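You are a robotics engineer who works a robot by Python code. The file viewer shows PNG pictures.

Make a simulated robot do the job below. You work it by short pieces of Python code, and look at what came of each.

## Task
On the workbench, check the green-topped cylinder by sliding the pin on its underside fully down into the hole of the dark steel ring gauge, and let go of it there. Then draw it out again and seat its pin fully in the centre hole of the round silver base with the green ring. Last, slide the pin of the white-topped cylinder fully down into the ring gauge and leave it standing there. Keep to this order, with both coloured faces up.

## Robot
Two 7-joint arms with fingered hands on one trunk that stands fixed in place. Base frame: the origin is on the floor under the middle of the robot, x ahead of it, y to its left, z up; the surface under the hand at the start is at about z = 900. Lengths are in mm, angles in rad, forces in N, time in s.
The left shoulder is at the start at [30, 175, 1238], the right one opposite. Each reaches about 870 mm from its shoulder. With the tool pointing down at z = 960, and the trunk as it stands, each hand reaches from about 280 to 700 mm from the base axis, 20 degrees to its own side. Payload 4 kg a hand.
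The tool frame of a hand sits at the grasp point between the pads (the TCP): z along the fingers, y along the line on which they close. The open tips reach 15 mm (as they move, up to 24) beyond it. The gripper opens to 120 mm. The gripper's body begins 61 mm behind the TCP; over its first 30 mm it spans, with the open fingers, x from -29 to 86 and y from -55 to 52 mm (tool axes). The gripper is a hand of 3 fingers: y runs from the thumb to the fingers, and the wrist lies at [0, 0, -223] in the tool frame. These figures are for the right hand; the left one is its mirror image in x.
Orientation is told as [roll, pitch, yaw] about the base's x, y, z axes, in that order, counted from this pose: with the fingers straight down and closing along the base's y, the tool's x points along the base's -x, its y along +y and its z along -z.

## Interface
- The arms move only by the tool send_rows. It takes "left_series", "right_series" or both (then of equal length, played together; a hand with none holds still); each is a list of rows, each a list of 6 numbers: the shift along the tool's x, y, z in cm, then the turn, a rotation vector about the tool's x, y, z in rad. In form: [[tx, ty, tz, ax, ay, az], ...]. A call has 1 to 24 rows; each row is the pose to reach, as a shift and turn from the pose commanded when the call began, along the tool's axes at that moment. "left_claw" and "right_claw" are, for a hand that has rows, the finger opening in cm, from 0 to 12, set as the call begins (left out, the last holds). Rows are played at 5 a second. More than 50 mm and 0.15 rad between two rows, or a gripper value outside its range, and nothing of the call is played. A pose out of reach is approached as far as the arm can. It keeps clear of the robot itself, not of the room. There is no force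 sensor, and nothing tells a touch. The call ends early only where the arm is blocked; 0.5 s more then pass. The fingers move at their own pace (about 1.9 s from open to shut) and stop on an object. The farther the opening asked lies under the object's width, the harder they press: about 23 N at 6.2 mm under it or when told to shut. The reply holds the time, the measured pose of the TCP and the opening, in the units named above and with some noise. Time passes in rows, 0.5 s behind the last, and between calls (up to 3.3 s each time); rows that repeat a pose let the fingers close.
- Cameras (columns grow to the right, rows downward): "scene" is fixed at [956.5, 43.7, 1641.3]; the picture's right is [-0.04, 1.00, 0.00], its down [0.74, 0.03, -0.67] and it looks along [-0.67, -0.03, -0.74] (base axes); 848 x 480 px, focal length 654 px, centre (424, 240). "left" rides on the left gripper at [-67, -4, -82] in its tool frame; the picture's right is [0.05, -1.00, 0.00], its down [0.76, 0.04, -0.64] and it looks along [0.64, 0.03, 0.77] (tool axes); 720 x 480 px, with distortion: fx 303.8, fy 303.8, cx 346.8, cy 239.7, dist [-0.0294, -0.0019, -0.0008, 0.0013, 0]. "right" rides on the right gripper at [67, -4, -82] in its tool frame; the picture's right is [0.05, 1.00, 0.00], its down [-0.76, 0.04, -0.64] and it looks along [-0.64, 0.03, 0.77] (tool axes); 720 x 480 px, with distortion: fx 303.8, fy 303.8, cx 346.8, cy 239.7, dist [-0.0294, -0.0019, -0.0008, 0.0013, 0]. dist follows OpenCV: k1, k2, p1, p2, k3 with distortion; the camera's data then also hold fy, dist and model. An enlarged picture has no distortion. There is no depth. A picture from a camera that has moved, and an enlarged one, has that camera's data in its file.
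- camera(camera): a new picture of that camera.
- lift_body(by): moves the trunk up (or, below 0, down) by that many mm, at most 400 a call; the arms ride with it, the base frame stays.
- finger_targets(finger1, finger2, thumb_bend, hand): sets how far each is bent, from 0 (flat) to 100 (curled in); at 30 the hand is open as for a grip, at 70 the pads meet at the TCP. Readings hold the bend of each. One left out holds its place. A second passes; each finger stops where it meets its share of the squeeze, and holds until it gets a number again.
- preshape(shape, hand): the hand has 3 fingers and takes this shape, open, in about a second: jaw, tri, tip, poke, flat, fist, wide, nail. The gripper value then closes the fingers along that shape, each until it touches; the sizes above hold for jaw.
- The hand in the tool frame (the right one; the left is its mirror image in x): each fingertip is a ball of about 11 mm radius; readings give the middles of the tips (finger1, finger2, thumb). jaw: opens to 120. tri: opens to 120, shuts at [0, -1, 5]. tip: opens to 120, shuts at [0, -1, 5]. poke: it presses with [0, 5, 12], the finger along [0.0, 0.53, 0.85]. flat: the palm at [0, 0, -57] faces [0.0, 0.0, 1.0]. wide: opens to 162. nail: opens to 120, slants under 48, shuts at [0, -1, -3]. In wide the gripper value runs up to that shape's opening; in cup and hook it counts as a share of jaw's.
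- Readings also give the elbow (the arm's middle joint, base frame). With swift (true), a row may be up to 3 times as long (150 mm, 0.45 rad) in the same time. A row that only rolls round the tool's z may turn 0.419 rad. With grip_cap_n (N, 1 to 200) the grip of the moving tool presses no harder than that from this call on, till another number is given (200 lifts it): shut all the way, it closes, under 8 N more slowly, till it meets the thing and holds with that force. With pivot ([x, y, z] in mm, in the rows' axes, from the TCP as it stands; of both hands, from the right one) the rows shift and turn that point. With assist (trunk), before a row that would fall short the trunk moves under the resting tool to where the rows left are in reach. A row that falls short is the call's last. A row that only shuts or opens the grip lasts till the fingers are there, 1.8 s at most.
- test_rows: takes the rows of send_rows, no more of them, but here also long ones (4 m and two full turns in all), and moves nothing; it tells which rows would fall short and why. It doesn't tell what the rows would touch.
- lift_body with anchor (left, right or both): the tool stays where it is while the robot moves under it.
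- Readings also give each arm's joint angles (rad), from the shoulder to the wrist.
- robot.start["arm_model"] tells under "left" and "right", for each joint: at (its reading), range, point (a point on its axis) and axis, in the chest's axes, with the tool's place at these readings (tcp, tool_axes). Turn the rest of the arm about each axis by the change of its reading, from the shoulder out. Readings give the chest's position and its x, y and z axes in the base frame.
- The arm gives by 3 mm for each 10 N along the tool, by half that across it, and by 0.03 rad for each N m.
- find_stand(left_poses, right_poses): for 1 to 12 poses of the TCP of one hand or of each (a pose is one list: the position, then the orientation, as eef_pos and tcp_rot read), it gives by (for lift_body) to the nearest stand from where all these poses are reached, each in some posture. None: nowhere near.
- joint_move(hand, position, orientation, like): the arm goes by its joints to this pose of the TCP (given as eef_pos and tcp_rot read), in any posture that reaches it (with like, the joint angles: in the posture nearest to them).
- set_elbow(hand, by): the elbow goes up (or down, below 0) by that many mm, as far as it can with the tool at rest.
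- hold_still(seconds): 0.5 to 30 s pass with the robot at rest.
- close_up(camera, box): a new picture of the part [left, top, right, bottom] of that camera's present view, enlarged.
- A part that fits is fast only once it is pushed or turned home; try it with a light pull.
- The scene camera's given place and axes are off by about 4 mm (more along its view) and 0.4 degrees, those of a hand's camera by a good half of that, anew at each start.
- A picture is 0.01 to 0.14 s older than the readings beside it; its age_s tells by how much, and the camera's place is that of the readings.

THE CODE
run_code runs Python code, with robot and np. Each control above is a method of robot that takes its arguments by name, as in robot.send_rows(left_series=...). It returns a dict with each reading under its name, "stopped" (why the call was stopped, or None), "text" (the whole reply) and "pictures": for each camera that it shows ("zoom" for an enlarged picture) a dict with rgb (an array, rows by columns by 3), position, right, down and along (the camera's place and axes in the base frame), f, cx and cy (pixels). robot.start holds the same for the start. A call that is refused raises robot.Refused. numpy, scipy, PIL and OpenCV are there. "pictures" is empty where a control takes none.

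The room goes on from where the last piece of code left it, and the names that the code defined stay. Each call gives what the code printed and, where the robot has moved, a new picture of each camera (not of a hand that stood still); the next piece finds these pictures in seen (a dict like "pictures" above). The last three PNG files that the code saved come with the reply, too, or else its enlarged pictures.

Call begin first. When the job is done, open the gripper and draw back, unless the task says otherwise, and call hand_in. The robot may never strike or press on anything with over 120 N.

Request:
begin()

```text
The code runs in /workdir/runs/start0.
time_s: 0.0
left_eef_pos: [554.5, 277.1, 1173.5]
left_tcp_rot: [0.0, 0.0, -0.001]
left_gripper_width: 120.3
left_shape: jaw
left_bend: [30.0, 30.0, 30.0]
left_fingertips: [[-15.5, 70.9, 4.7], [15.3, 71.1, 5.5], [-0.4, -71.8, 3.4]]
left_joint angles: [-0.061, 0.632, -0.23, 1.279, -0.227, 1.208, 1.524]
left_elbow: [253.2, 255.7, 1474.5]
right_eef_pos: [505.6, -196.2, 1240.9]
right_tcp_rot: [0.0, 0.0, 0.0]
right_gripper_width: 119.8
right_shape: jaw
right_bend: [30.0, 30.0, 30.0]
right_fingertips: [[14.7, 70.8, 4.9], [-14.8, 70.1, 5.7], [-0.4, -72.6, 3.0]]
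right_joint angles: [-0.147, 0.445, -0.04, 1.456, -0.344, 1.297, -1.356]
right_elbow: [203.2, -250.1, 1513.7]
trunk travel left (down, up): [-300.0, 240.0]
chest position: [0.6, -0.7, 1238.0]
chest axes: [[1.0, 0.0, -0.0004], [0.0, 1.0, 0.0], [0.0004, 0.0, 1.0]]
at 0 s; pictures: scene, right, left
```

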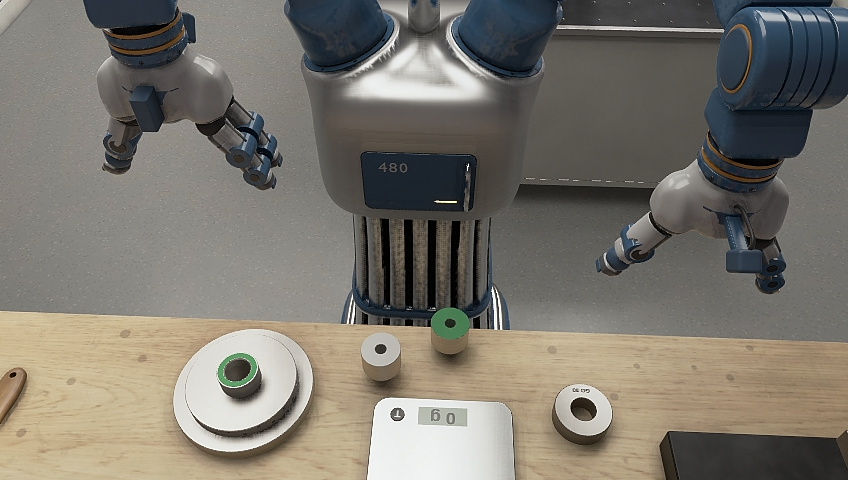

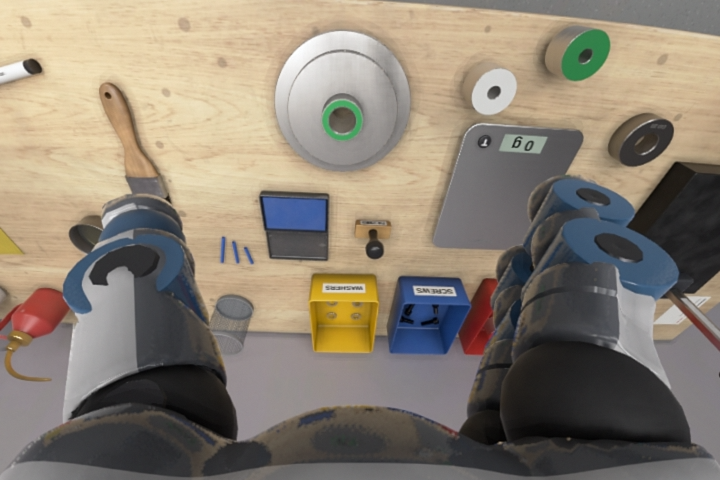

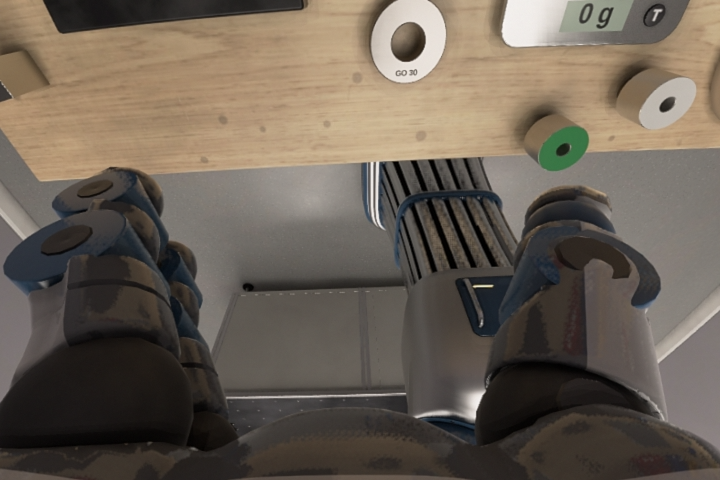

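```python
from PIL import Image
import json
print(robot.start.keys())
for k,v in robot.start['pictures'].items():
    print(k,{a:(b if a!='rgb' else b.shape) for a,b in v.items()})
print(robot.start['arm_model'])
def save(p,name):
    Image.fromarray(p['rgb']).save(name)
r=robot.close_up(camera='scene',box=[340,290,500,400]); save(r['pictures']['zoom'],'a.png')
print({a:(b if a!='rgb' else b.shape) for a,b in r['pictures']['zoom'].items()})
r=robot.close_up(camera='scene',box=[520,360,660,460]); save(r['pictures']['zoom'],'b.png')
r=robot.close_up(camera='scene',box=[150,320,340,470]); save(r['pictures']['zoom'],'c.png')
```

```text
dict_keys(['stopped', 'text', 'time_s', 'left_eef_pos', 'left_tcp_rot', 'left_gripper_width', 'left_shape', 'left_bend', 'left_fingertips', 'left_joint angles', 'left_elbow', 'right_eef_pos', 'right_tcp_rot', 'right_gripper_width', 'right_shape', 'right_bend', 'right_fingertips', 'right_joint angles', 'right_elbow', 'trunk travel left (down, up)', 'chest position', 'chest axes', 'pictures', 'arm_model'])
scene {'position': array([ 956.5,   43.7, 1641.3]), 'right': array([-0.0435,  0.9991,  0.    ]), 'down': array([ 0.7386,  0.0321, -0.6734]), 'along': array([-0.6728, -0.0293, -0.7393]), 'f': 654.0, 'cx': 424.0, 'cy': 240.0, 'age_s': 0.08, 'rgb': (480, 848, 3)}
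right {'position': array([ 438.4, -201.7, 1322.2]), 'right': array([-5.330e-02,  9.985e-01, -3.000e-04]), 'down': array([0.7629, 0.0409, 0.6451]), 'along': array([ 0.6443,  0.0342, -0.764 ]), 'f': 303.8, 'cx': 346.8, 'cy': 239.7, 'fy': 303.8, 'dist': array([-0.0294, -0.0019, -0.0008,  0.0013,  0.    ]), 'model': 'radial', 'age_s': 0.075, 'rgb': (480, 720, 3)}
left {'position': array([ 621.2,  273.5, 1257. ]), 'right': array([-5.420e-02, -9.985e-01,  5.000e-04]), 'down': array([-0.765 ,  0.0418,  0.6427]), 'along': array([-0.6417,  0.0346, -0.7661]), 'f': 303.8, 'cx': 346.8, 'cy': 239.7, 'fy': 303.8, 'dist': array([-0.0294, -0.0019, -0.0008,  0.0013,  0.    ]), 'model': 'radial', 'age_s': 0.091, 'rgb': (480, 720, 3)}
{'left': {'at': [-0.06074, 0.63146, -0.23056, 1.27898, -0.22689, 1.20847, 1.5242], 'range': [[-2.25147, 2.25147], [-1.46608, 2.05949], [-2.56563, 2.56563], [0.03491, 2.56563], [-2.86234, 2.86234], [-2.00713, 2.00713], [-3.00197, 3.00197]], 'point': [[29.5, 120.1, -150.1], [29.5, 175.0, 0.2], [88.3, 199.2, 77.2], [254.2, 254.9, 235.1], [358.0, 267.8, 233.1], [553.2, 276.9, 159.1], [553.2, 276.9, 89.1]], 'axis': [[-0.0004, 0.3429, 0.9394], [0.0609, 0.9376, -0.3422], [-0.5889, -0.2431, -0.7708], [-0.1249, 0.9696, -0.2103], [-0.9342, -0.0435, 0.3541], [-0.0465, 0.9989, 0.0], [-0.0004, 0.0, 1.0]], 'slides': [False, False, False, False, False, False, False], 'tcp': [553.3, 276.9, -63.5], 'tool_axes': [[-1.0, 0.0, -0.0004], [0.0, 1.0, 0.0], [0.0004, 0.0, -1.0]]}, 'right': {'at': [-0.14713, 0.44558, -0.03927, 1.45543, -0.34418, 1.29748, -1.3563], 'range': [[-2.25147, 2.25147], [-1.46608, 2.05949], [-2.56563, 2.56563], [0.03491, 2.56563], [-2.86234, 2.86234], [-2.00713, 2.00713], [-3.00197, 3.00197]], 'point': [[29.5, -120.2, -150.1], [29.5, -175.0, 0.2], [72.0, -200.0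, 87.0], [203.5, -249.8, 276.2], [307.5, -239.5, 282.3], [504.1, -196.7, 226.0], [504.1, -196.7, 156.0]], 'axis': [[0.0004, 0.3429, -0.9394], [-0.1468, 0.9292, 0.3392], [0.426, -0.2501, 0.8695], [-0.1116, 0.9392, 0.3248], [0.9409, 0.205, -0.2696], [-0.2129, 0.9771, -0.0001], [0.0004, 0.0, -1.0]], 'slides': [False, False, False, False, False, False, False], 'tcp': [504.2, -196.7, 3.4], 'tool_axes': [[-1.0, 0.0, -0.0004], [0.0, 1.0, 0.0], [0.0004, 0.0, -1.0]]}}
{'position': array([ 956.5,   43.7, 1641.3]), 'right': array([-0.0435,  0.9991,  0.    ]), 'down': array([ 0.7386,  0.0321, -0.6734]), 'along': array([-0.6728, -0.0293, -0.7393]), 'f': 2854.0, 'cx': 441.5, 'cy': -218.2, 'age_s': 0.08, 'rgb': (480, 848, 3)}
at 0 s; pictures: a.png, b.png, c.png
```

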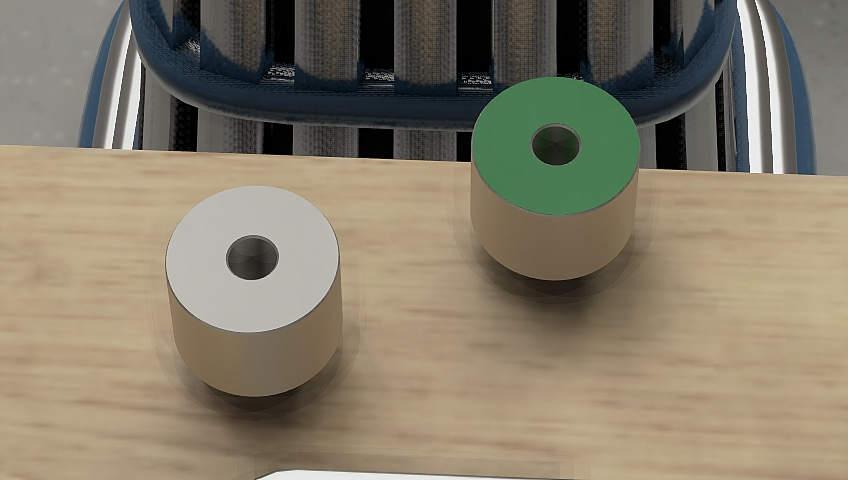

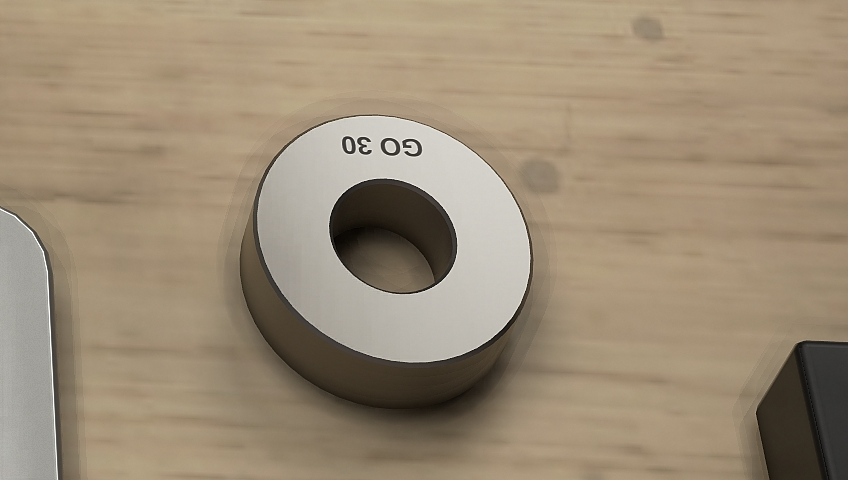

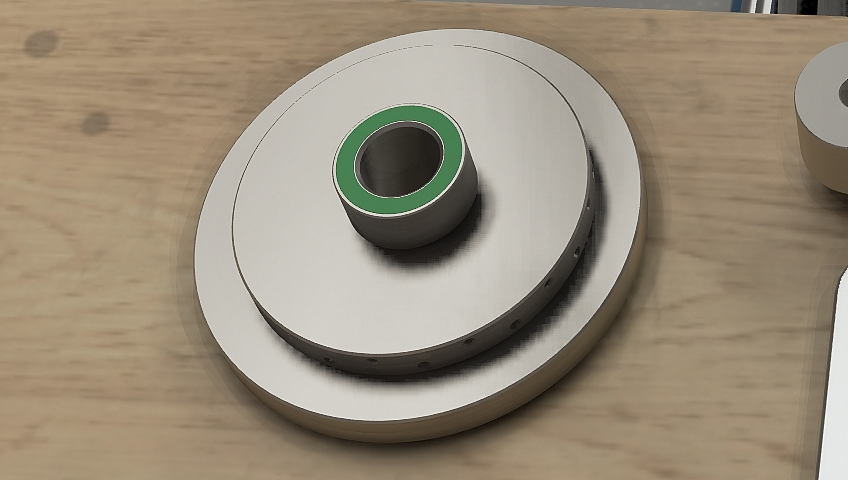

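```python
import cv2
from scipy.spatial.transform import Rotation as Rot
from scipy.optimize import least_squares
np.set_printoptions(precision=2,suppress=True,linewidth=150)
def camR(p):
    R=np.array([p['right'],p['down'],p['along']],float)
    u,s,vt=np.linalg.svd(R); return u@vt
def Kof(p): return np.array([[p['f'],0,p['cx']],[0,p.get('fy',p['f']),p['cy']],[0,0,1.]])
def ray(p,uv):
    uv=np.array(uv,float).reshape(-1,1,2)
    n=cv2.undistortPoints(uv,Kof(p),np.array(p.get('dist',np.zeros(5)),float)).reshape(-1,2)
    d=np.c_[n,np.ones(len(n))]@camR(p)
    return d/np.linalg.norm(d,axis=1,keepdims=True)
def proj(p,X):
    X=np.array(X,float).reshape(-1,3)
    c=(X-p['position'])@camR(p).T
    uv,_=cv2.projectPoints(c.reshape(-1,1,3),np.zeros(3),np.zeros(3),Kof(p),np.array(p.get('dist',np.zeros(5)),float))
    return uv.reshape(-1,2)
def onz(p,uv,z):
    d=ray(p,uv); o=np.array(p['position'])
    return o+d*((z-o[2])/d[:,2:3])
def tri(obs):
    A=np.zeros((3,3));b=np.zeros(3)
    for p,uv in obs:
        d=ray(p,uv)[0];M=np.eye(3)-np.outer(d,d);A+=M;b+=M@p['position']
    X=np.linalg.solve(A,b)
    return X,[np.round(proj(p,X)[0]-uv,1) for p,uv in obs]
S=robot.start['pictures']
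print('green',tri([(S['scene'],(450,323.5)),(S['right'],(585.5,55)),(S['left'],(563,149))]))
print('white',tri([(S['scene'],(380.5,349)),(S['right'],(494,93)),(S['left'],(667.5,104))]))
print('ring',tri([(S['scene'],(583.5,409)),(S['right'],(646,143)),(S['left'],(408,42))]))
print('base',tri([(S['scene'],(237.5,370)),(S['right'],(342,120))]))
r=robot.close_up(camera='left',box=[500,50,720,200]); save(r['pictures']['zoom'],'a.png')
r=robot.close_up(camera='right',box=[440,10,690,180]); save(r['pictures']['zoom'],'b.png')
r=robot.close_up(camera='right',box=[260,20,430,180]); save(r['pictures']['zoom'],'c.png')
```

```text
green (array([477.88,  54.6 , 956.63]), [array([-0.9,  1.7]), array([0.5, 0.9]), array([-1. ,  2.6])])
white (array([521.5 , -30.35, 958.78]), [array([-1.5,  2.2]), array([1.4, 0.6]), array([-1.4,  3.1])])
ring (array([576.24, 217.82, 928.51]), [array([0.7, 3.2]), array([0.7, 0.7]), array([1.3, 4.7])])
base (array([ 558.31, -198.3 ,  962.88]), [array([-2.5,  0.5]), array([ 2.4, -0.9])])
at 0 s; pictures: a.png, b.png, c.png
```

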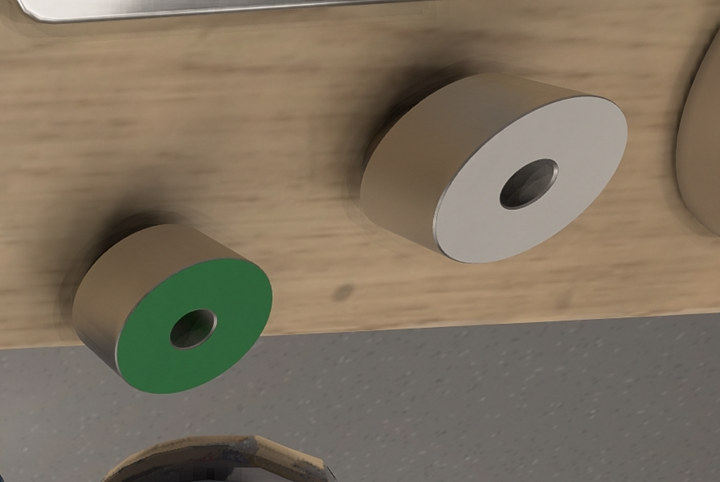

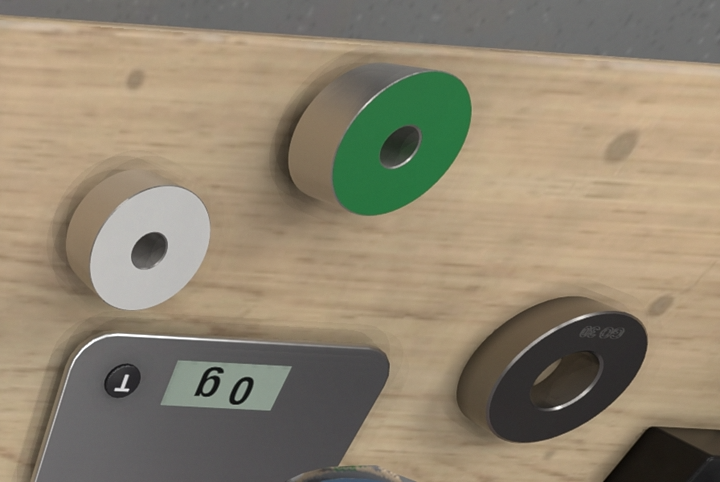

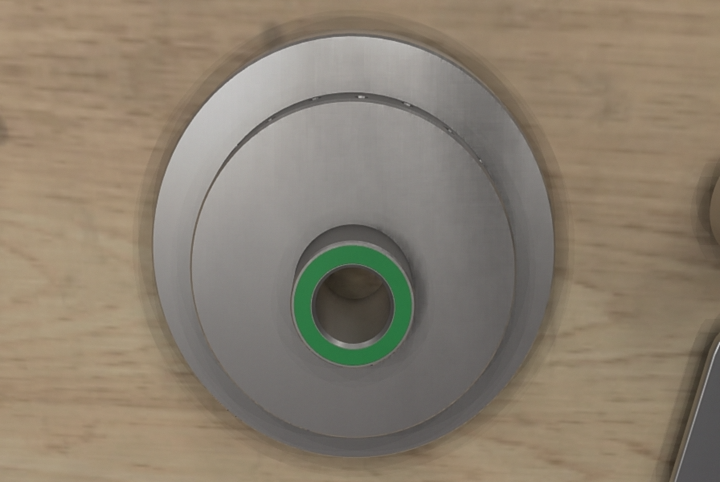

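```python
R0=np.diag([-1.,1,-1])
def rpy2R(r): return Rot.from_euler('xyz',r).as_matrix()@R0
def R2rpy(R): return Rot.from_matrix(R@R0.T).as_euler('xyz')
rs=[robot.hold_still(seconds=0.5) for i in range(6)]
for h in ['left','right']:
    P=np.array([r[h+'_eef_pos'] for r in rs]);Q=np.array([r[h+'_tcp_rot'] for r in rs])
    print(h,P.mean(0),P.std(0),Q.mean(0)*1000,Q.std(0)*1000)
r=robot.camera(camera='left'); print(r.keys()); print(r['text'])
CMD={h:[np.mean([r[h+'_eef_pos'] for r in rs],0),rpy2R(np.mean([r[h+'_tcp_rot'] for r in rs],0))] for h in ['left','right']}
def mkrows(h,pos,R,step=40,astep=0.13,n=None):
    p0,Ra=CMD[h]
    d=Ra.T@(np.array(pos,float)-p0); w=Rot.from_matrix(Ra.T@R).as_rotvec()
    if n is None: n=max(1,int(np.ceil(np.linalg.norm(d)/step)),int(np.ceil(np.linalg.norm(w)/astep)))
    return [list(np.r_[d*(i+1)/n/10,w*(i+1)/n]) for i in range(n)]
for h in ['left','right']:
  for nm,pos in [('green',(478,55,945)),('white',(521,-30,945)),('ring',(576,218,945)),('base',(558,-198,980))]:
    for yaw in [-1.57,-0.8,0,0.8,1.57]:
        rows=mkrows(h,pos,rpy2R([0,0,yaw]),n=6)
        t=robot.test_rows(**{h+'_series':rows})
        print(h,nm,yaw,t['text'][:200].replace('\n',' '))
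```

```text
left [ 554.48  277.08 1173.48] [0.04 0.04 0.04] [ 0.    0.33 -1.  ] [0.   0.75 0.  ]
right [ 505.6 -196.2 1240.9] [0. 0. 0.] [0. 0. 0.] [0. 0. 0.]
dict_keys(['stopped', 'text', 'taken', 'pictures'])
taken
left green -1.57 every row is in reach left fingertips at the last pose, as now bent (base frame): [[549.0, 40.0, 941.0], [549.0, 70.0, 941.0], [406.0, 55.0, 943.0]]
left green -0.8 every row is in reach left fingertips at the last pose, as now bent (base frame): [[539.0, 94.0, 941.0], [518.0, 115.0, 941.0], [426.0, 5.0, 943.0]]
left green 0 every row is in reach left fingertips at the last pose, as now bent (base frame): [[493.0, 126.0, 941.0], [463.0, 126.0, 941.0], [478.0, -17.0, 943.0]]
left green 0.8 every row is in reach left fingertips at the last pose, as now bent (base frame): [[437.0, 115.0, 941.0], [416.0, 93.0, 941.0], [529.0, 5.0, 943.0]]
left green 1.57 every row is in reach left fingertips at the last pose, as now bent (base frame): [[407.0, 70.0, 941.0], [407.0, 40.0, 941.0], [550.0, 55.0, 943.0]]
left white -1.57 every row is in reach left fingertips at the last pose, as now bent (base frame): [[592.0, -45.0, 941.0], [592.0, -15.0, 941.0], [449.0, -30.0, 943.0]]
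left white -0.8 every row is in reach left fingertips at the last pose, as now bent (base frame): [[582.0, 9.0, 941.0], [561.0, 30.0, 941.0], [469.0, -80.0, 943.0]]
left white 0 every row is in reach left fingertips at the last pose, as now bent (base frame): [[536.0, 41.0, 941.0], [506.0, 41.0, 941.0], [521.0, -102.0, 943.0]]
left white 0.8 every row is in reach left fingertips at the last pose, as now bent (base frame): [[480.0, 30.0, 941.0], [459.0, 8.0, 941.0], [572.0, -80.0, 943.0]]
left white 1.57 every row is in reach left fingertips at the last pose, as now bent (base frame): [[450.0, -15.0, 941.0], [450.0, -45.0, 941.0], [593.0, -30.0, 943.0]]
left ring -1.57 every row is in reach left fingertips at the last pose, as now bent (base frame): [[647.0, 203.0, 941.0], [646.0, 233.0, 941.0], [503.0, 218.0, 943.0]]
left ring -0.8 every row is in reach left fingertips at the last pose, as now bent (base frame): [[637.0, 257.0, 941.0], [616.0, 278.0, 941.0], [524.0, 168.0, 943.0]]
left ring 0 every row is in reach left fingertips at the last pose, as now bent (base frame): [[590.0, 289.0, 941.0], [560.0, 289.0, 941.0], [576.0, 146.0, 943.0]]
left ring 0.8 every row is in reach left fingertips at the last pose, as now bent (base frame): [[535.0, 278.0, 941.0], [514.0, 256.0, 941.0], [627.0, 168.0, 943.0]]
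left ring 1.57 every row is in reach left fingertips at the last pose, as now bent (base frame): [[504.0, 233.0, 941.0], [504.0, 203.0, 941.0], [647.0, 218.0, 943.0]]
left base -1.57 left hand would fall short: row 5, 6 (row 5: the arm would meet the other arm; short by 34.0 mm and 0.105 rad; no clear posture reaches the last pose from here; it does with the tool turned by [0.0, -
left base -0.8 left hand would fall short: row 5, 6 (row 5: the arm would meet the other arm; short by 34.0 mm and 0.052 rad; no clear posture reaches the last pose from here; it does with the tool turned by [0.0, -
left base 0 left hand would fall short: row 5, 6 (row 5: the arm would meet the other arm; short by 34.0 mm and 0.0 rad; no clear posture reaches the last pose from here; it does with the tool turned by [-0.524, 
left base 0.8 left hand would fall short: row 5, 6 (row 5: the arm would meet the other arm; short by 34.0 mm and 0.052 rad; no clear posture reaches the last pose from here; it does with the tool turned by [-0.367
left base 1.57 left hand would fall short: row 5, 6 (row 5: the arm would meet the other arm; short by 36.0 mm and 0.105 rad; no clear posture reaches the last pose from here; it does with the tool turned by [0.0, -
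right green -1.57 every row is in reach right fingertips at the last pose, as now bent (base frame): [[547.0, 70.0, 940.0], [547.0, 40.0, 940.0], [405.0, 54.0, 942.0]]
right green -0.8 every row is in reach right fingertips at the last pose, as now bent (base frame): [[517.0, 114.0, 940.0], [538.0, 92.0, 940.0], [425.0, 4.0, 942.0]]
right green 0 every row is in reach right fingertips at the last pose, as now bent (base frame): [[462.0, 124.0, 940.0], [492.0, 124.0, 940.0], [477.0, -18.0, 942.0]]
right green 0.8 every row is in reach right fingertips at the last pose, as now bent (base frame): [[416.0, 92.0, 940.0], [437.0, 114.0, 940.0], [529.0, 4.0, 942.0]]
right green 1.57 every row is in reach right fingertips at the last pose, as now bent (base frame): [[407.0, 40.0, 940.0], [407.0, 70.0, 940.0], [549.0, 54.0, 942.0]]
right white -1.57 every row is in reach right fingertips at the last pose, as now bent (base frame): [[590.0, -15.0, 940.0], [590.0, -45.0, 940.0], [448.0, -31.0, 942.0]]
right white -0.8 every row is in reach right fingertips at the last pose, as now bent (base frame): [[560.0, 29.0, 940.0], [581.0, 7.0, 940.0], [468.0, -81.0, 942.0]]
right white 0 every row is in reach right fingertips at the last pose, as now bent (base frame): [[505.0, 39.0, 940.0], [535.0, 39.0, 940.0], [520.0, -103.0, 942.0]]
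right white 0.8 every row is in reach right fingertips at the last pose, as now bent (base frame): [[459.0, 7.0, 940.0], [480.0, 29.0, 940.0], [572.0, -81.0, 942.0]]
right white 1.57 every row is in reach right fingertips at the last pose, as now bent (base frame): [[450.0, -45.0, 940.0], [450.0, -15.0, 940.0], [592.0, -31.0, 942.0]]
right ring -1.57 right hand would fall short: row 6 (row 6: the arm would meet the other arm; short by 83.0 mm and 0.244 rad; no clear posture reaches the last pose from here; it does with the tool turned by [0.367, -
right ring -0.8 right hand would fall short: row 6 (row 6: the arm would meet the other arm; short by 83.0 mm and 0.14 rad; no clear posture reaches the last pose from here; it does with the tool turned by [0.367, -0
right ring 0 right hand would fall short: row 6 (row 6: the arm would meet the other arm; short by 83.0 mm and 0.0 rad; no clear posture reaches the last pose from here; it does with the tool turned by [0.367, -0.
right ring 0.8 right hand would fall short: row 6 (row 6: the arm would meet the other arm; short by 83.0 mm and 0.14 rad; no clear posture reaches the last pose from here; it does with the tool turned by [0.384, -0
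right ring 1.57 right hand would fall short: row 6 (row 6: the arm would meet the other arm; short by 83.0 mm and 0.244 rad; no clear posture reaches the last pose from here; it does with the tool turned by [0.0, -0.
right base -1.57 every row is in reach right fingertips at the last pose, as now bent (base frame): [[627.0, -183.0, 975.0], [627.0, -213.0, 975.0], [485.0, -199.0, 977.0]]
right base -0.8 every row is in reach right fingertips at the last pose, as now bent (base frame): [[597.0, -139.0, 975.0], [618.0, -161.0, 975.0], [505.0, -249.0, 977.0]]
right base 0 every row is in reach right fingertips at the last pose, as now bent (base frame): [[542.0, -129.0, 975.0], [572.0, -129.0, 975.0], [557.0, -271.0, 977.0]]
right base 0.8 every row is in reach right fingertips at the last pose, as now bent (base frame): [[496.0, -161.0, 975.0], [517.0, -139.0, 975.0], [609.0, -249.0, 977.0]]
right base 1.57 every row is in reach right fingertips at the last pose, as now bent (base frame): [[487.0, -213.0, 975.0], [487.0, -183.0, 975.0], [629.0, -199.0, 977.0]]
at 3 s; pictures: scene
```

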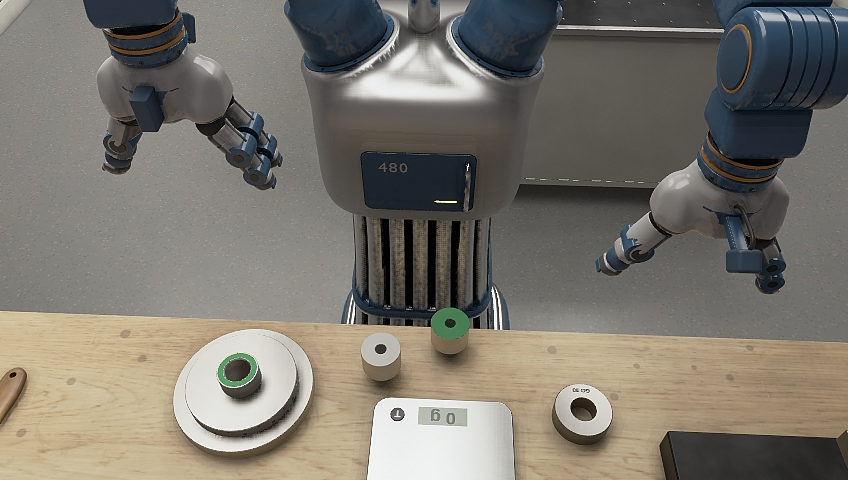

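```python
LAST={}
def upd(r):
    LAST.update({k:v for k,v in r.items() if k!='pictures'})
def pose(h): return np.array(LAST[h+'_eef_pos']),rpy2R(LAST[h+'_tcp_rot'])
def goto(h,pos,rpy=None,step=40,astep=0.13,claw=None,n=None,hold=0,R=None,quiet=False,**kw):
    if R is None: R=CMD[h][1] if rpy is None else rpy2R(rpy)
    pos=np.array(pos,float)
    rows=mkrows(h,pos,R,step,astep,n)
    if len(rows)+hold>24:
        k=2
        mid=CMD[h][0]+(pos-CMD[h][0])/2
        Rm=CMD[h][1]@Rot.from_rotvec(Rot.from_matrix(CMD[h][1].T@R).as_rotvec()/2).as_matrix()
        r=goto(h,mid,R=Rm,step=step,astep=astep,claw=claw,quiet=True,**kw)
        if r['stopped']: return r
        return goto(h,pos,R=R,step=step,astep=astep,hold=hold,quiet=quiet,**kw)
    rows=rows+[rows[-1]]*hold
    a={h+'_series':rows}
    if claw is not None: a[h+'_claw']=claw
    r=robot.send_rows(**a,**kw); upd(r)
    CMD[h]=[pos,R]
    p,Rm=pose(h)
    e=p-pos; ea=Rot.from_matrix(Rm@R.T).as_rotvec()
    if r['stopped'] or np.linalg.norm(e)>6:
        print('!!',r['stopped'],r['text'][:400])
    if not quiet: print(h,'at',p,'err',e,'aerr(mrad)',ea*1000,'w',r[h+'_gripper_width'])
    return r
def sync(h): CMD[h]=list(pose(h))
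def zoom(cam,X,half_mm,p=None):
    if p is None: p=robot.camera(camera=cam)['pictures'][cam]
    X=np.array(X,float)
    uv=proj(p,X)[0]; dist=(X-p['position'])@p['along']
    hp=half_mm*p['f']/dist
    H,W=p['rgb'].shape[:2]
    hp=max(hp,H/12)
    box=[int(max(0,uv[0]-hp*W/H)),int(max(0,uv[1]-hp)),int(min(W,uv[0]+hp*W/H)),int(min(H,uv[1]+hp))]
    z=robot.close_up(camera=cam,box=box)['pictures']['zoom']; z['cam']=cam
    return z
OBJ={'green':np.array([478,55,957.]),'white':np.array([521,-30,958.]),'ring':np.array([576,218,928.]),'base':np.array([558,-198,963.])}
r=goto('right',(450,-470,1240))
r=goto('left',(576,218,1030),(0,0,0),hold=2)
print(r['text'])
VIEWS=[]
z=zoom('left',OBJ['ring'],42); VIEWS.append(('ring',z)); save(z,'a.png')
```

```text
right at [ 448.1 -470.6 1238.2] err [-1.9 -0.6 -1.8] aerr(mrad) [2. 2. 2.] w 119.8
left at [ 576.3  216.1 1031.1] err [ 0.3 -1.9  1.1] aerr(mrad) [ 0.  0. -1.] w 120.3
time_s: 6.7
left_eef_pos: [576.3, 216.1, 1031.1]
left_tcp_rot: [0.0, 0.0, -0.001]
left_gripper_width: 120.3
left_shape: jaw
left_bend: [30.0, 30.0, 30.0]
left_fingertips: [[-15.5, 70.9, 4.7], [15.3, 71.1, 5.5], [-0.4, -71.8, 3.4]]
left_joint angles: [-0.079, 0.894, -0.236, 1.333, -0.209, 0.915, 1.628]
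left_elbow: [310.6, 223.6, 1412.2]
right_eef_pos: [449.3, -470.1, 1238.1]
right_tcp_rot: [0.0, 0.002, 0.0]
right_gripper_width: 119.8
right_shape: jaw
right_bend: [30.0, 30.0, 30.0]
right_fingertips: [[14.7, 70.8, 4.9], [-14.8, 70.1, 5.7], [-0.4, -72.6, 3.0]]
right_joint angles: [0.34, 0.377, -0.157, 1.267, -0.258, 1.344, -2.012]
right_elbow: [176.6, -330.8, 1500.0]
left joints allow a turn about the tool's z of: [5.061, -2.094]
trunk travel left (down, up): [-300.0, 240.0]
chest position: [0.6, -0.7, 1238.0]
chest axes: [[1.0, 0.0, -0.0004], [0.0, 1.0, 0.0], [0.0004, 0.0, 1.0]]
at 7 s; pictures: scene, right, left, a.png
```

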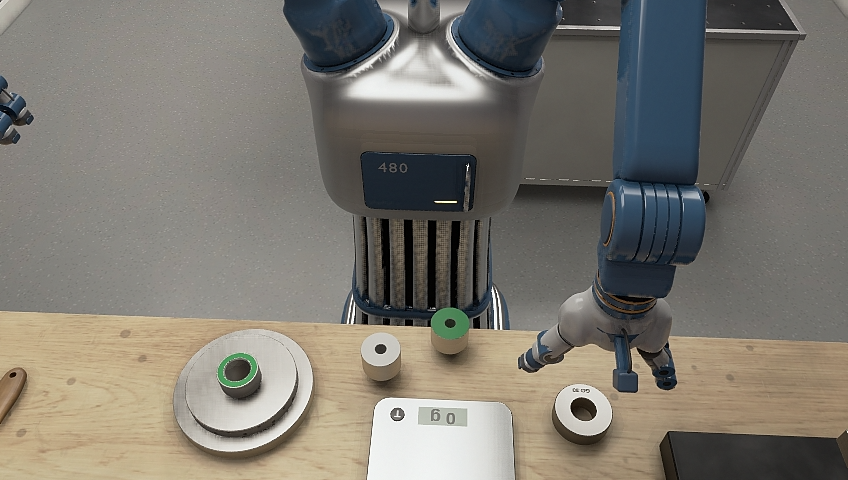

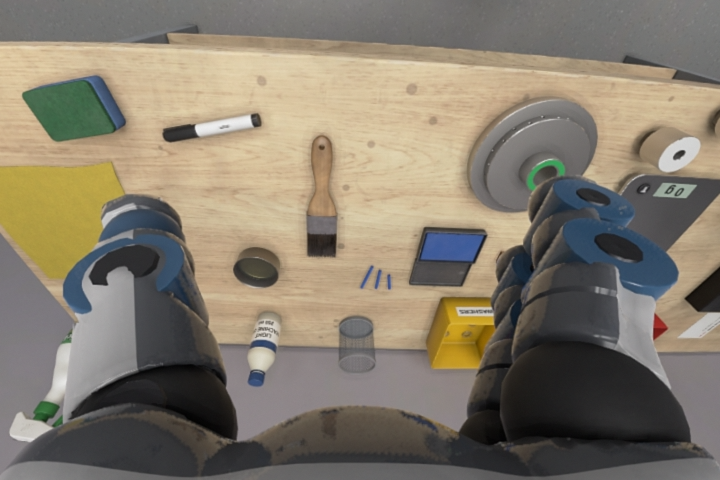

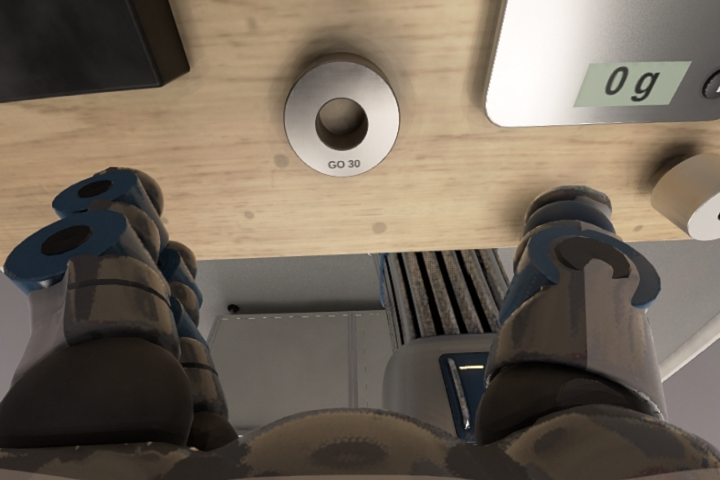

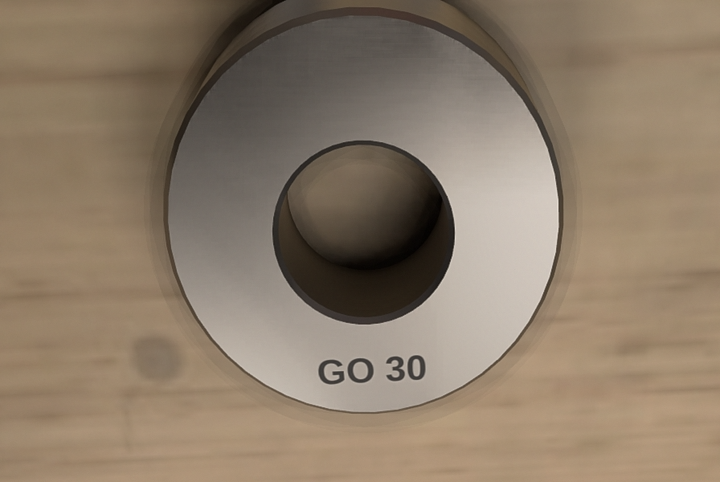

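```python
VIEWS=[]
def look(names,half=48):
    robot.hold_still(seconds=0.5)
    p=robot.camera(camera='left')['pictures']['left']
    out=[]
    for nm in names:
        z=zoom('left',OBJ[nm],half,p); VIEWS.append((nm,z)); out.append(z)
    return out
def sheet(zs,name,cols=3,scale=0.6):
    ims=[cv2.resize(z['rgb'] if isinstance(z,dict) else z,(int(720*scale),int(480*scale)),interpolation=cv2.INTER_AREA) for z in zs]
    while len(ims)%cols: ims.append(np.zeros_like(ims[0]))
    Image.fromarray(np.vstack([np.hstack(ims[i:i+cols]) for i in range(0,len(ims),cols)])).save(name)
look(['ring'])
goto('left',(610,218,1000),(0,0,0)); look(['ring'])
goto('left',(576,185,1010),(0,0,-1.57)); look(['ring'])
goto('left',(545,218,1010),(0,0,-3.0)); look(['ring'])
goto('left',(478,40,1030),(0,0,-3.0)); look(['green','white'])
goto('left',(490,10,1030),(0,0,-1.57)); look(['green'])
goto('left',(521,-50,1030),(0,0,-1.57)); look(['white','green'])
goto('left',(540,10,1030),(0,0,0)); look(['green','white'])
sheet([v[1] for v in VIEWS],'a.png')
```

```text
left at [ 611.1  216.6 1000.9] err [ 1.1 -1.4  0.9] aerr(mrad) [ 0.  2. -1.] w 120.3
left at [ 575.5  184.9 1011.4] err [-0.5 -0.1  1.4] aerr(mrad) [-1. -3. -3.] w 120.3
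left at [ 545.6  217.  1011.1] err [ 0.6 -1.   1.1] aerr(mrad) [-1.84 -1.27 -1.  ] w 120.3
left at [ 475.8   37.9 1030.5] err [-2.2 -2.1  0.5] aerr(mrad) [-2.83 -1.42  4.  ] w 120.3
left at [ 489.6    8.3 1030.6] err [-0.4 -1.7  0.6] aerr(mrad) [-2.01  4.    3.  ] w 120.3
left at [ 521.7  -50.  1031.5] err [0.7 0.  1.5] aerr(mrad) [-0.  3. -0.] w 120.3
left at [ 540.     9.  1031.3] err [ 0.  -1.   1.3] aerr(mrad) [0.99 4.   4.  ] w 120.3
at 25 s; pictures: scene, left, a.png
```

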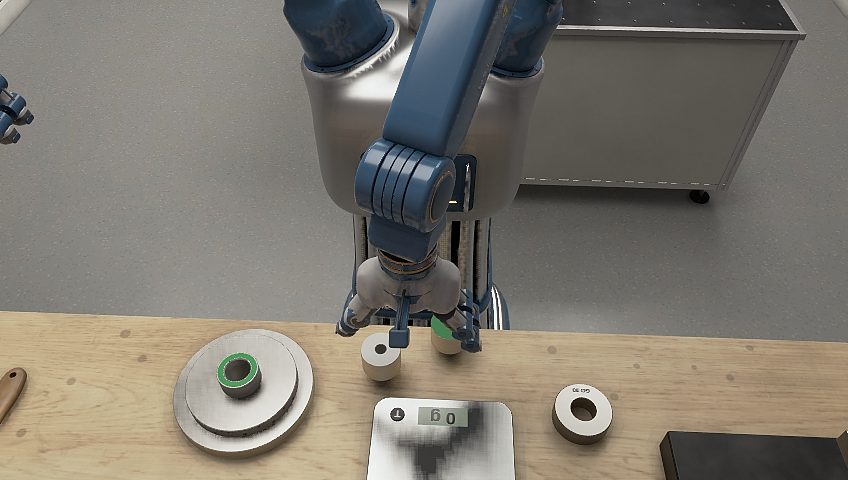

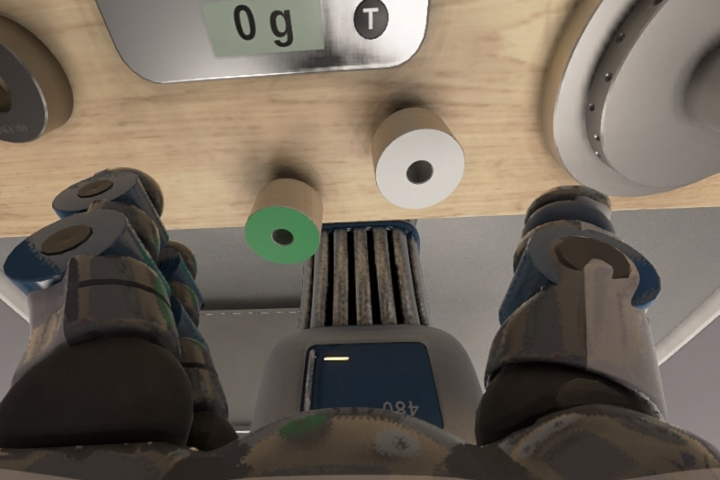

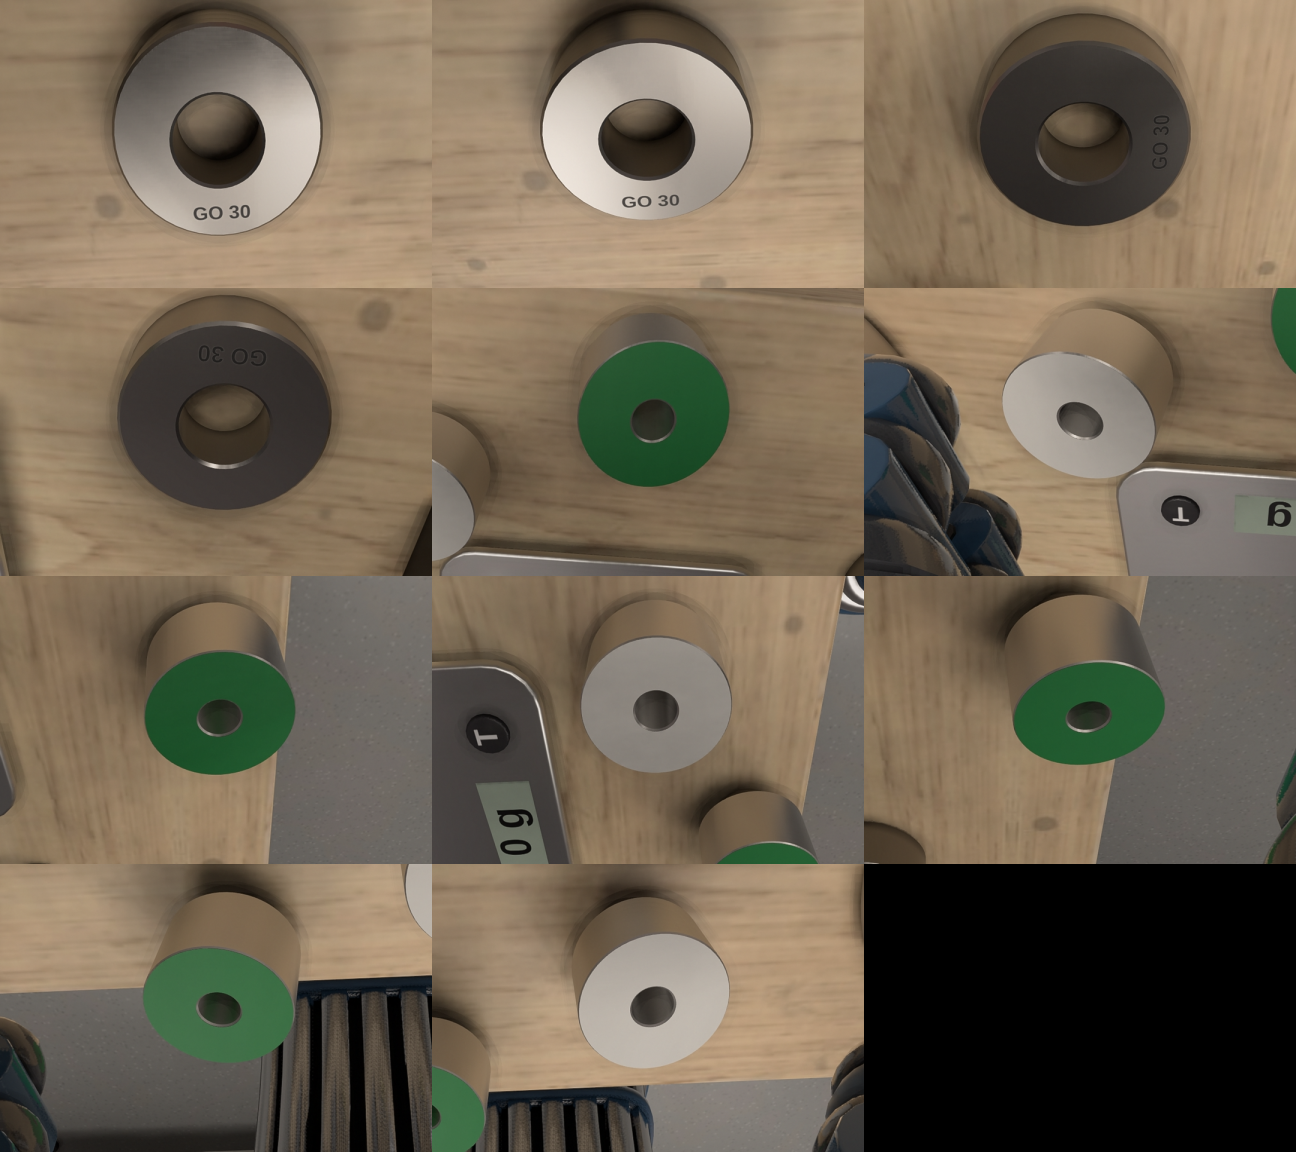

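```python
n0=len(VIEWS)
goto('left',(580,-198,1040),(0,0,0)); look(['base'],36)
goto('left',(558,-215,1040),(0,0,-1.57)); look(['base'],36); look(['white','green'])
goto('left',(535,-198,1040),(0,0,-3.0)); look(['base'],36)
goto('left',(450,-180,1020),(0,0,-1.57)); a=look(['white','green'],55)
sheet([v[1] for v in VIEWS[n0:]],'a.png')
save(a[1],'b.png')
```

```text
!! None time_s: 27.0
left_eef_pos: [572.5, -170.6, 1038.7]
left_tcp_rot: [0.002, 0.001, 0.001]
left_gripper_width: 120.3
left_shape: jaw
left_bend: [30.0, 30.0, 30.0]
left_fingertips: [[-15.5, 70.9, 4.7], [15.3, 71.1, 5.5], [-0.4, -71.8, 3.4]]
left_joint angles: [-0.569, 1.616, -0.199, 0.239, -0.098, 1.477, 2.149]
left_elbow: [310.8, -2.8, 1254.9]
left hand out of reach, approached as far as the arm can: 
left at [ 572.5 -170.6 1038.7] err [-7.5 27.4 -1.3] aerr(mrad) [2. 1. 1.] w 120.3
!! None time_s: 30.6
left_eef_pos: [552.3, -186.6, 1038.9]
left_tcp_rot: [0.0, 0.0, -1.571]
left_gripper_width: 120.3
left_shape: jaw
left_bend: [30.0, 30.0, 30.0]
left_fingertips: [[-15.5, 70.9, 4.7], [15.3, 71.1, 5.5], [-0.4, -71.8, 3.4]]
left_joint angles: [-0.586, 1.489, -0.023, 0.555, -0.279, 1.307, 0.686]
left_elbow: [309.2, 0.3, 1308.5]
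right_eef_pos: [449.2, -470.1, 1238.2]
right_tcp_rot: [0.0, 0.
left at [ 552.3 -186.6 1038.9] err [-5.7 28.4 -1.1] aerr(mrad) [ 0.  0. -1.] w 120.3
!! None time_s: 34.2
left_eef_pos: [528.3, -170.1, 1037.4]
left_tcp_rot: [0.002, 0.001, -3.0]
left_gripper_width: 120.3
left_shape: jaw
left_bend: [30.0, 30.0, 30.0]
left_fingertips: [[-15.5, 70.9, 4.7], [15.3, 71.1, 5.5], [-0.4, -71.8, 3.4]]
left_joint angles: [-0.503, 1.321, 0.176, 0.92, -0.513, 1.154, -0.595]
left_elbow: [318.9, 34.2, 1355.0]
right_eef_pos: [449.3, -470.2, 1238.1]
right_tcp_rot: [0.0, 
left at [ 528.3 -170.1 1037.4] err [-6.7 27.9 -2.6] aerr(mrad) [-1.84 -1.27 -0.  ] w 120.3
!! None time_s: 37.2
left_eef_pos: [444.2, -150.7, 1018.9]
left_tcp_rot: [0.002, -0.001, -1.565]
left_gripper_width: 120.3
left_shape: jaw
left_bend: [30.0, 30.0, 30.0]
left_fingertips: [[-15.5, 70.9, 4.7], [15.3, 71.1, 5.5], [-0.4, -71.8, 3.4]]
left_joint angles: [-0.733, 1.121, -0.154, 1.45, -0.195, 0.798, 0.808]
left_elbow: [269.0, 19.4, 1428.4]
right_eef_pos: [449.0, -470.3, 1238.2]
right_tcp_rot: [0.
left at [ 444.2 -150.7 1018.9] err [-5.8 29.3 -1.1] aerr(mrad) [-0.99 -2.    5.  ] w 120.3
at 38 s; pictures: scene, left, a.png, b.png
```

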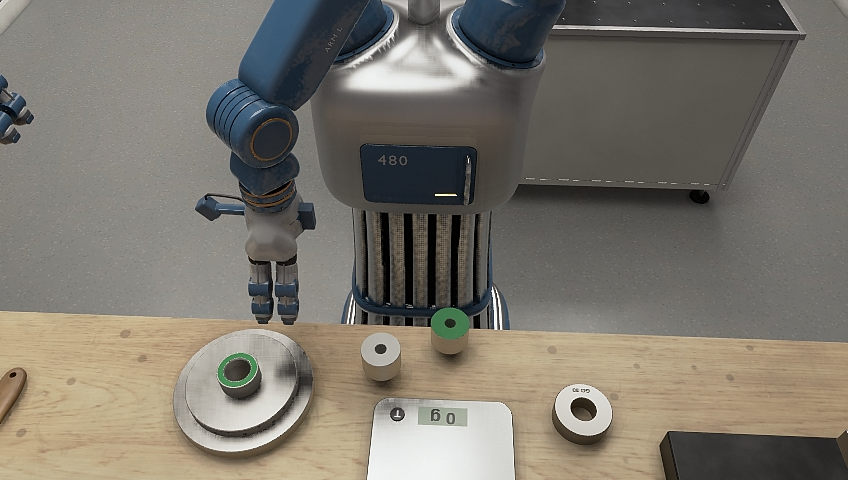

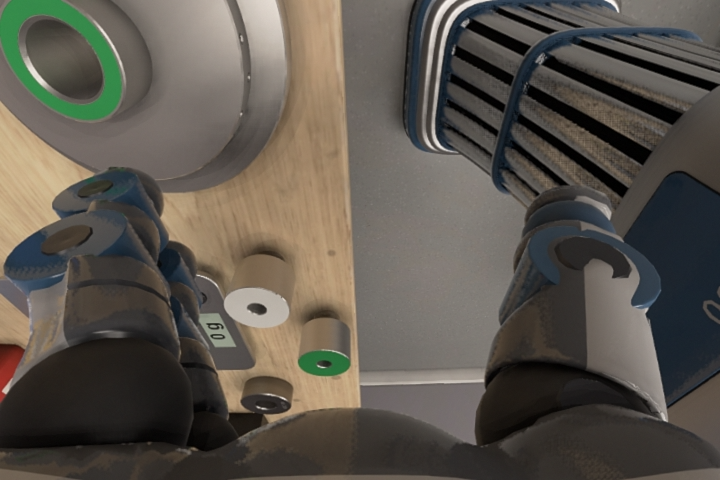

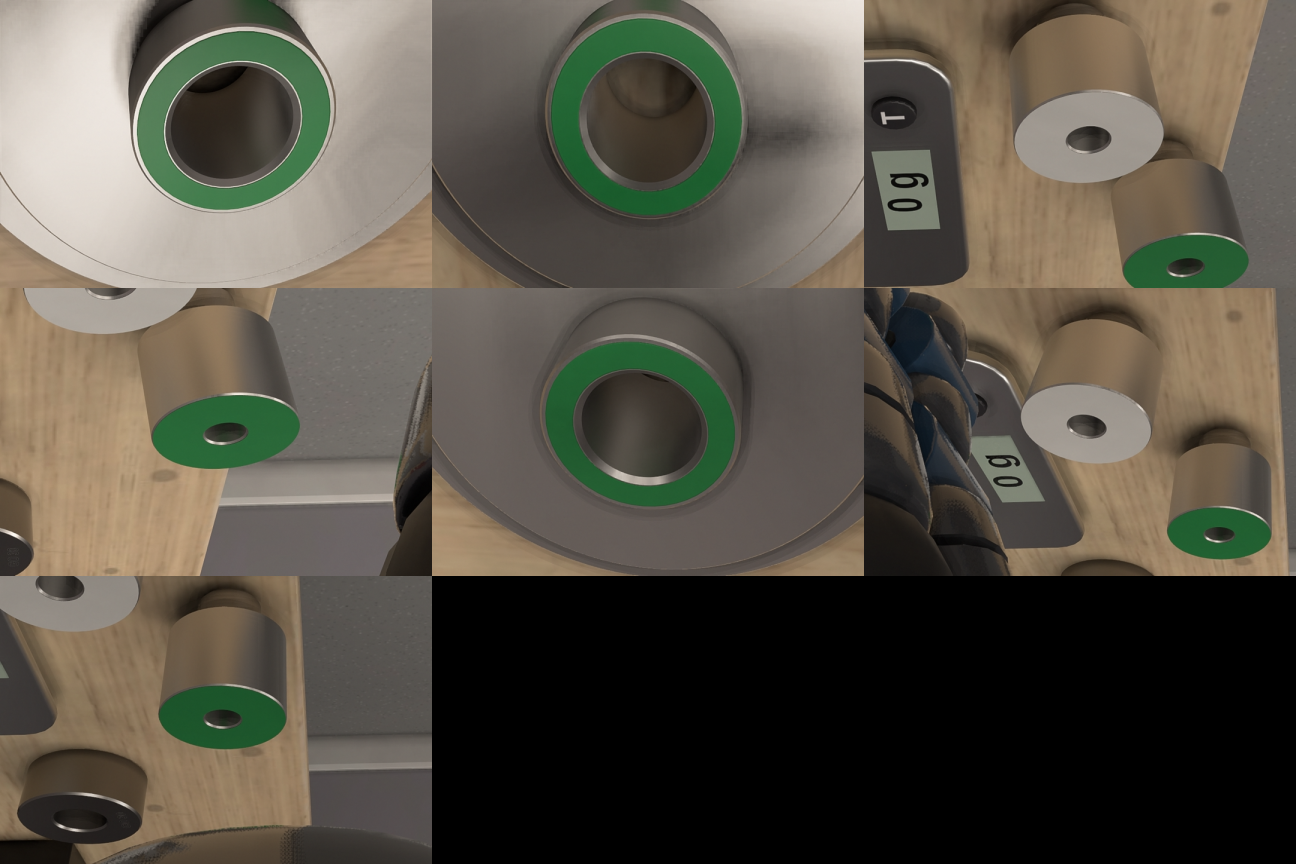

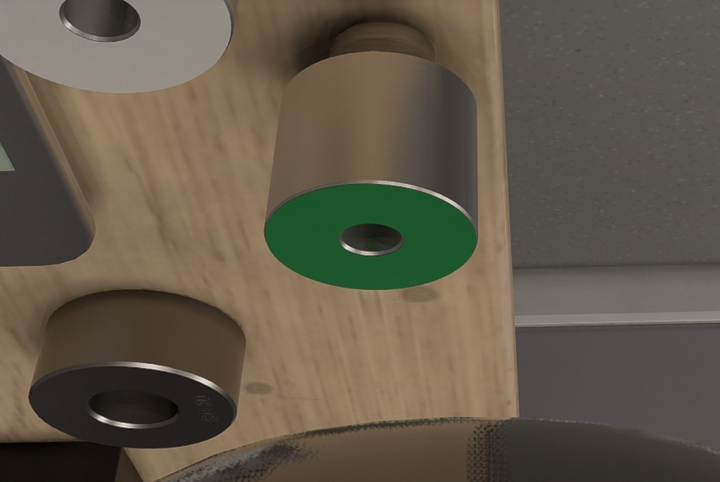

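```python
upd(robot.hold_still(seconds=0.5)); sync('left'); print(LAST['text'])
_goto=goto
def goto(h,pos,rpy=None,step=40,astep=0.13,claw=None,n=None,hold=0,R=None,quiet=False,**kw):
    if R is None: R=CMD[h][1] if rpy is None else rpy2R(rpy)
    pos=np.array(pos,float)
    rows=mkrows(h,pos,R,step,astep,n)
    if len(rows)+hold>24:
        mid=CMD[h][0]+(pos-CMD[h][0])/2
        Rm=CMD[h][1]@Rot.from_rotvec(Rot.from_matrix(CMD[h][1].T@R).as_rotvec()/2).as_matrix()
        goto(h,mid,R=Rm,step=step,astep=astep,claw=claw,quiet=True,**kw)
        return goto(h,pos,R=R,step=step,astep=astep,hold=hold,quiet=quiet,**kw)
    rows=rows+[rows[-1]]*hold
    a={h+'_series':rows}
    if claw is not None: a[h+'_claw']=claw
    r=robot.send_rows(**a,**kw); upd(r)
    CMD[h]=[pos,R]
    p,Rm=pose(h)
    e=p-pos; ea=Rot.from_matrix(Rm@R.T).as_rotvec()
    if not quiet: print(h,'at',p,'err',e,'aerr(mrad)',ea*1000,'w',r[h+'_gripper_width'])
    if r['stopped'] or np.linalg.norm(e)>7 or 'out of reach' in r['text'] or 'short' in r['text']:
        sync(h); raise RuntimeError(str(r['stopped'])+r['text'])
    return r

from scipy.ndimage import map_coordinates, gaussian_filter
def circ(c,r,th,ax=None):
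    if ax is None: u,v=np.array([1.,0,0]),np.array([0,1.,0])
    else:
        ax=np.array(ax)/np.linalg.norm(ax); u=np.cross([0,1,0],ax);u/=np.linalg.norm(u);v=np.cross(ax,u)
    return np.array(c)+r*(np.outer(np.cos(th),u)+np.outer(np.sin(th),v))
def edges(p,c,r0,r1,mode,N=120,thr=3.0,ax=None):
    # scan from radius r0 (on the face) to r1; first clear edge
    im=p['rgb'].astype(float)
    if mode=='green':
        f=(im[...,1]-np.maximum(im[...,0],im[...,2]))[...,None]
    else: f=im
    f=gaussian_filter(f,(0.9,0.9,0))
    th=np.linspace(0,2*np.pi,N,endpoint=False)
    A=proj(p,circ(c,r0,th,ax));B=proj(p,circ(c,r1,th,ax)); out=[]
    H,W=im.shape[:2]
    for a,b in zip(A,B):
        if min(a[0],b[0],a[1],b[1])<2 or max(a[0],b[0])>W-3 or max(a[1],b[1])>H-3: continue
        L=np.linalg.norm(b-a); t=np.arange(0,L,0.25); P=a+np.outer(t,(b-a)/L)
        v=np.stack([map_coordinates(f[...,k],[P[:,1],P[:,0]],order=1) for k in range(f.shape[2])],1)
        if mode=='green':
            v=v[:,0]; v0=v[:8].mean()
            if v0<12: continue
            i=np.argmax(v<v0*0.45)
            if i==0: continue
            out.append(P[i]-(b-a)/L*0.125)
        else:
            g=np.linalg.norm(v[4:]-v[:-4],axis=1)/np.sqrt(3)
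            idx=[i for i in range(1,len(g)-1) if g[i]>thr and g[i]>=g[max(0,i-5):i+6].max()]
            if not idx: continue
            out.append(P[idx[0]+2])
    return np.array(out).reshape(-1,2)
def corr(p,x):
    # camera correction in the camera's own axes: shift x[:3] mm, turn x[3:] rad
    R=camR(p); q=dict(p)
    q['position']=np.array(p['position'])+R.T@x[:3]
    R2=Rot.from_rotvec(x[3:]).as_matrix().T@R
    q['right'],q['down'],q['along']=R2
    return q
RAD={'green':[24.3,7.6],'white':[24.3,7.6],'ring':[34.5,16],'base':[23.5,17]}
def getE(nm,p,c,w=4):
    ro,ri=RAD[nm]; mode='green' if nm in('green','base') else 'g'
    wi=min(w,3) if nm=='base' else w
    return edges(p,c,ro-wi,ro+w,mode),edges(p,c,ri+wi,ri-w,mode)
def draw(p,pts,cs=[]):
    im=p['rgb'].copy()
    for c in cs:
        cv2.polylines(im,[np.round(proj(p,c)*16).astype(np.int32)],True,(0,255,255),1,cv2.LINE_AA,4)
    for P in pts:
        for a in P: cv2.circle(im,tuple(np.round(a*16).astype(int).tolist()),24,(255,0,0),-1,cv2.LINE_AA,4)
    return im
TH=np.linspace(0,2*np.pi,90)
ims=[]
for nm,p in VIEWS:
    E=getE(nm,p,OBJ[nm],5)
    ims.append(draw(p,E,[circ(OBJ[nm],r,TH) for r in RAD[nm]]))
sheet(ims,'a.png',cols=4,scale=0.55)
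```

```text
time_s: 38.2
left_eef_pos: [444.5, -150.5, 1018.6]
left_tcp_rot: [0.001, -0.001, -1.566]
left_gripper_width: 120.3
left_shape: jaw
left_bend: [30.0, 30.0, 30.0]
left_fingertips: [[-15.5, 70.9, 4.7], [15.3, 71.1, 5.5], [-0.4, -71.8, 3.4]]
left_joint angles: [-0.731, 1.121, -0.152, 1.449, -0.195, 0.798, 0.806]
left_elbow: [269.0, 19.4, 1428.4]
right_eef_pos: [449.2, -470.2, 1238.1]
right_tcp_rot: [0.0, 0.0, 0.0]
right_gripper_width: 119.8
right_shape: jaw
right_bend: [30.0, 30.0, 30.0]
right_fingertips: [[14.7, 70.8, 4.9], [-14.8, 70.1, 5.7], [-0.4, -72.6, 3.0]]
right_joint angles: [0.354, 0.384, -0.148, 1.304, -0.262, 1.3, -2.007]
right_elbow: [178.5, -330.5, 1513.0]
trunk travel left (down, up): [-315.0, 225.0]
chest position: [1.7, -0.1, 1253.5]
chest axes: [[1.0, 0.0, -0.0004], [0.0, 1.0, 0.0001], [0.0004, -0.0001, 1.0]]
at 38 s; pictures: scene, a.png
```

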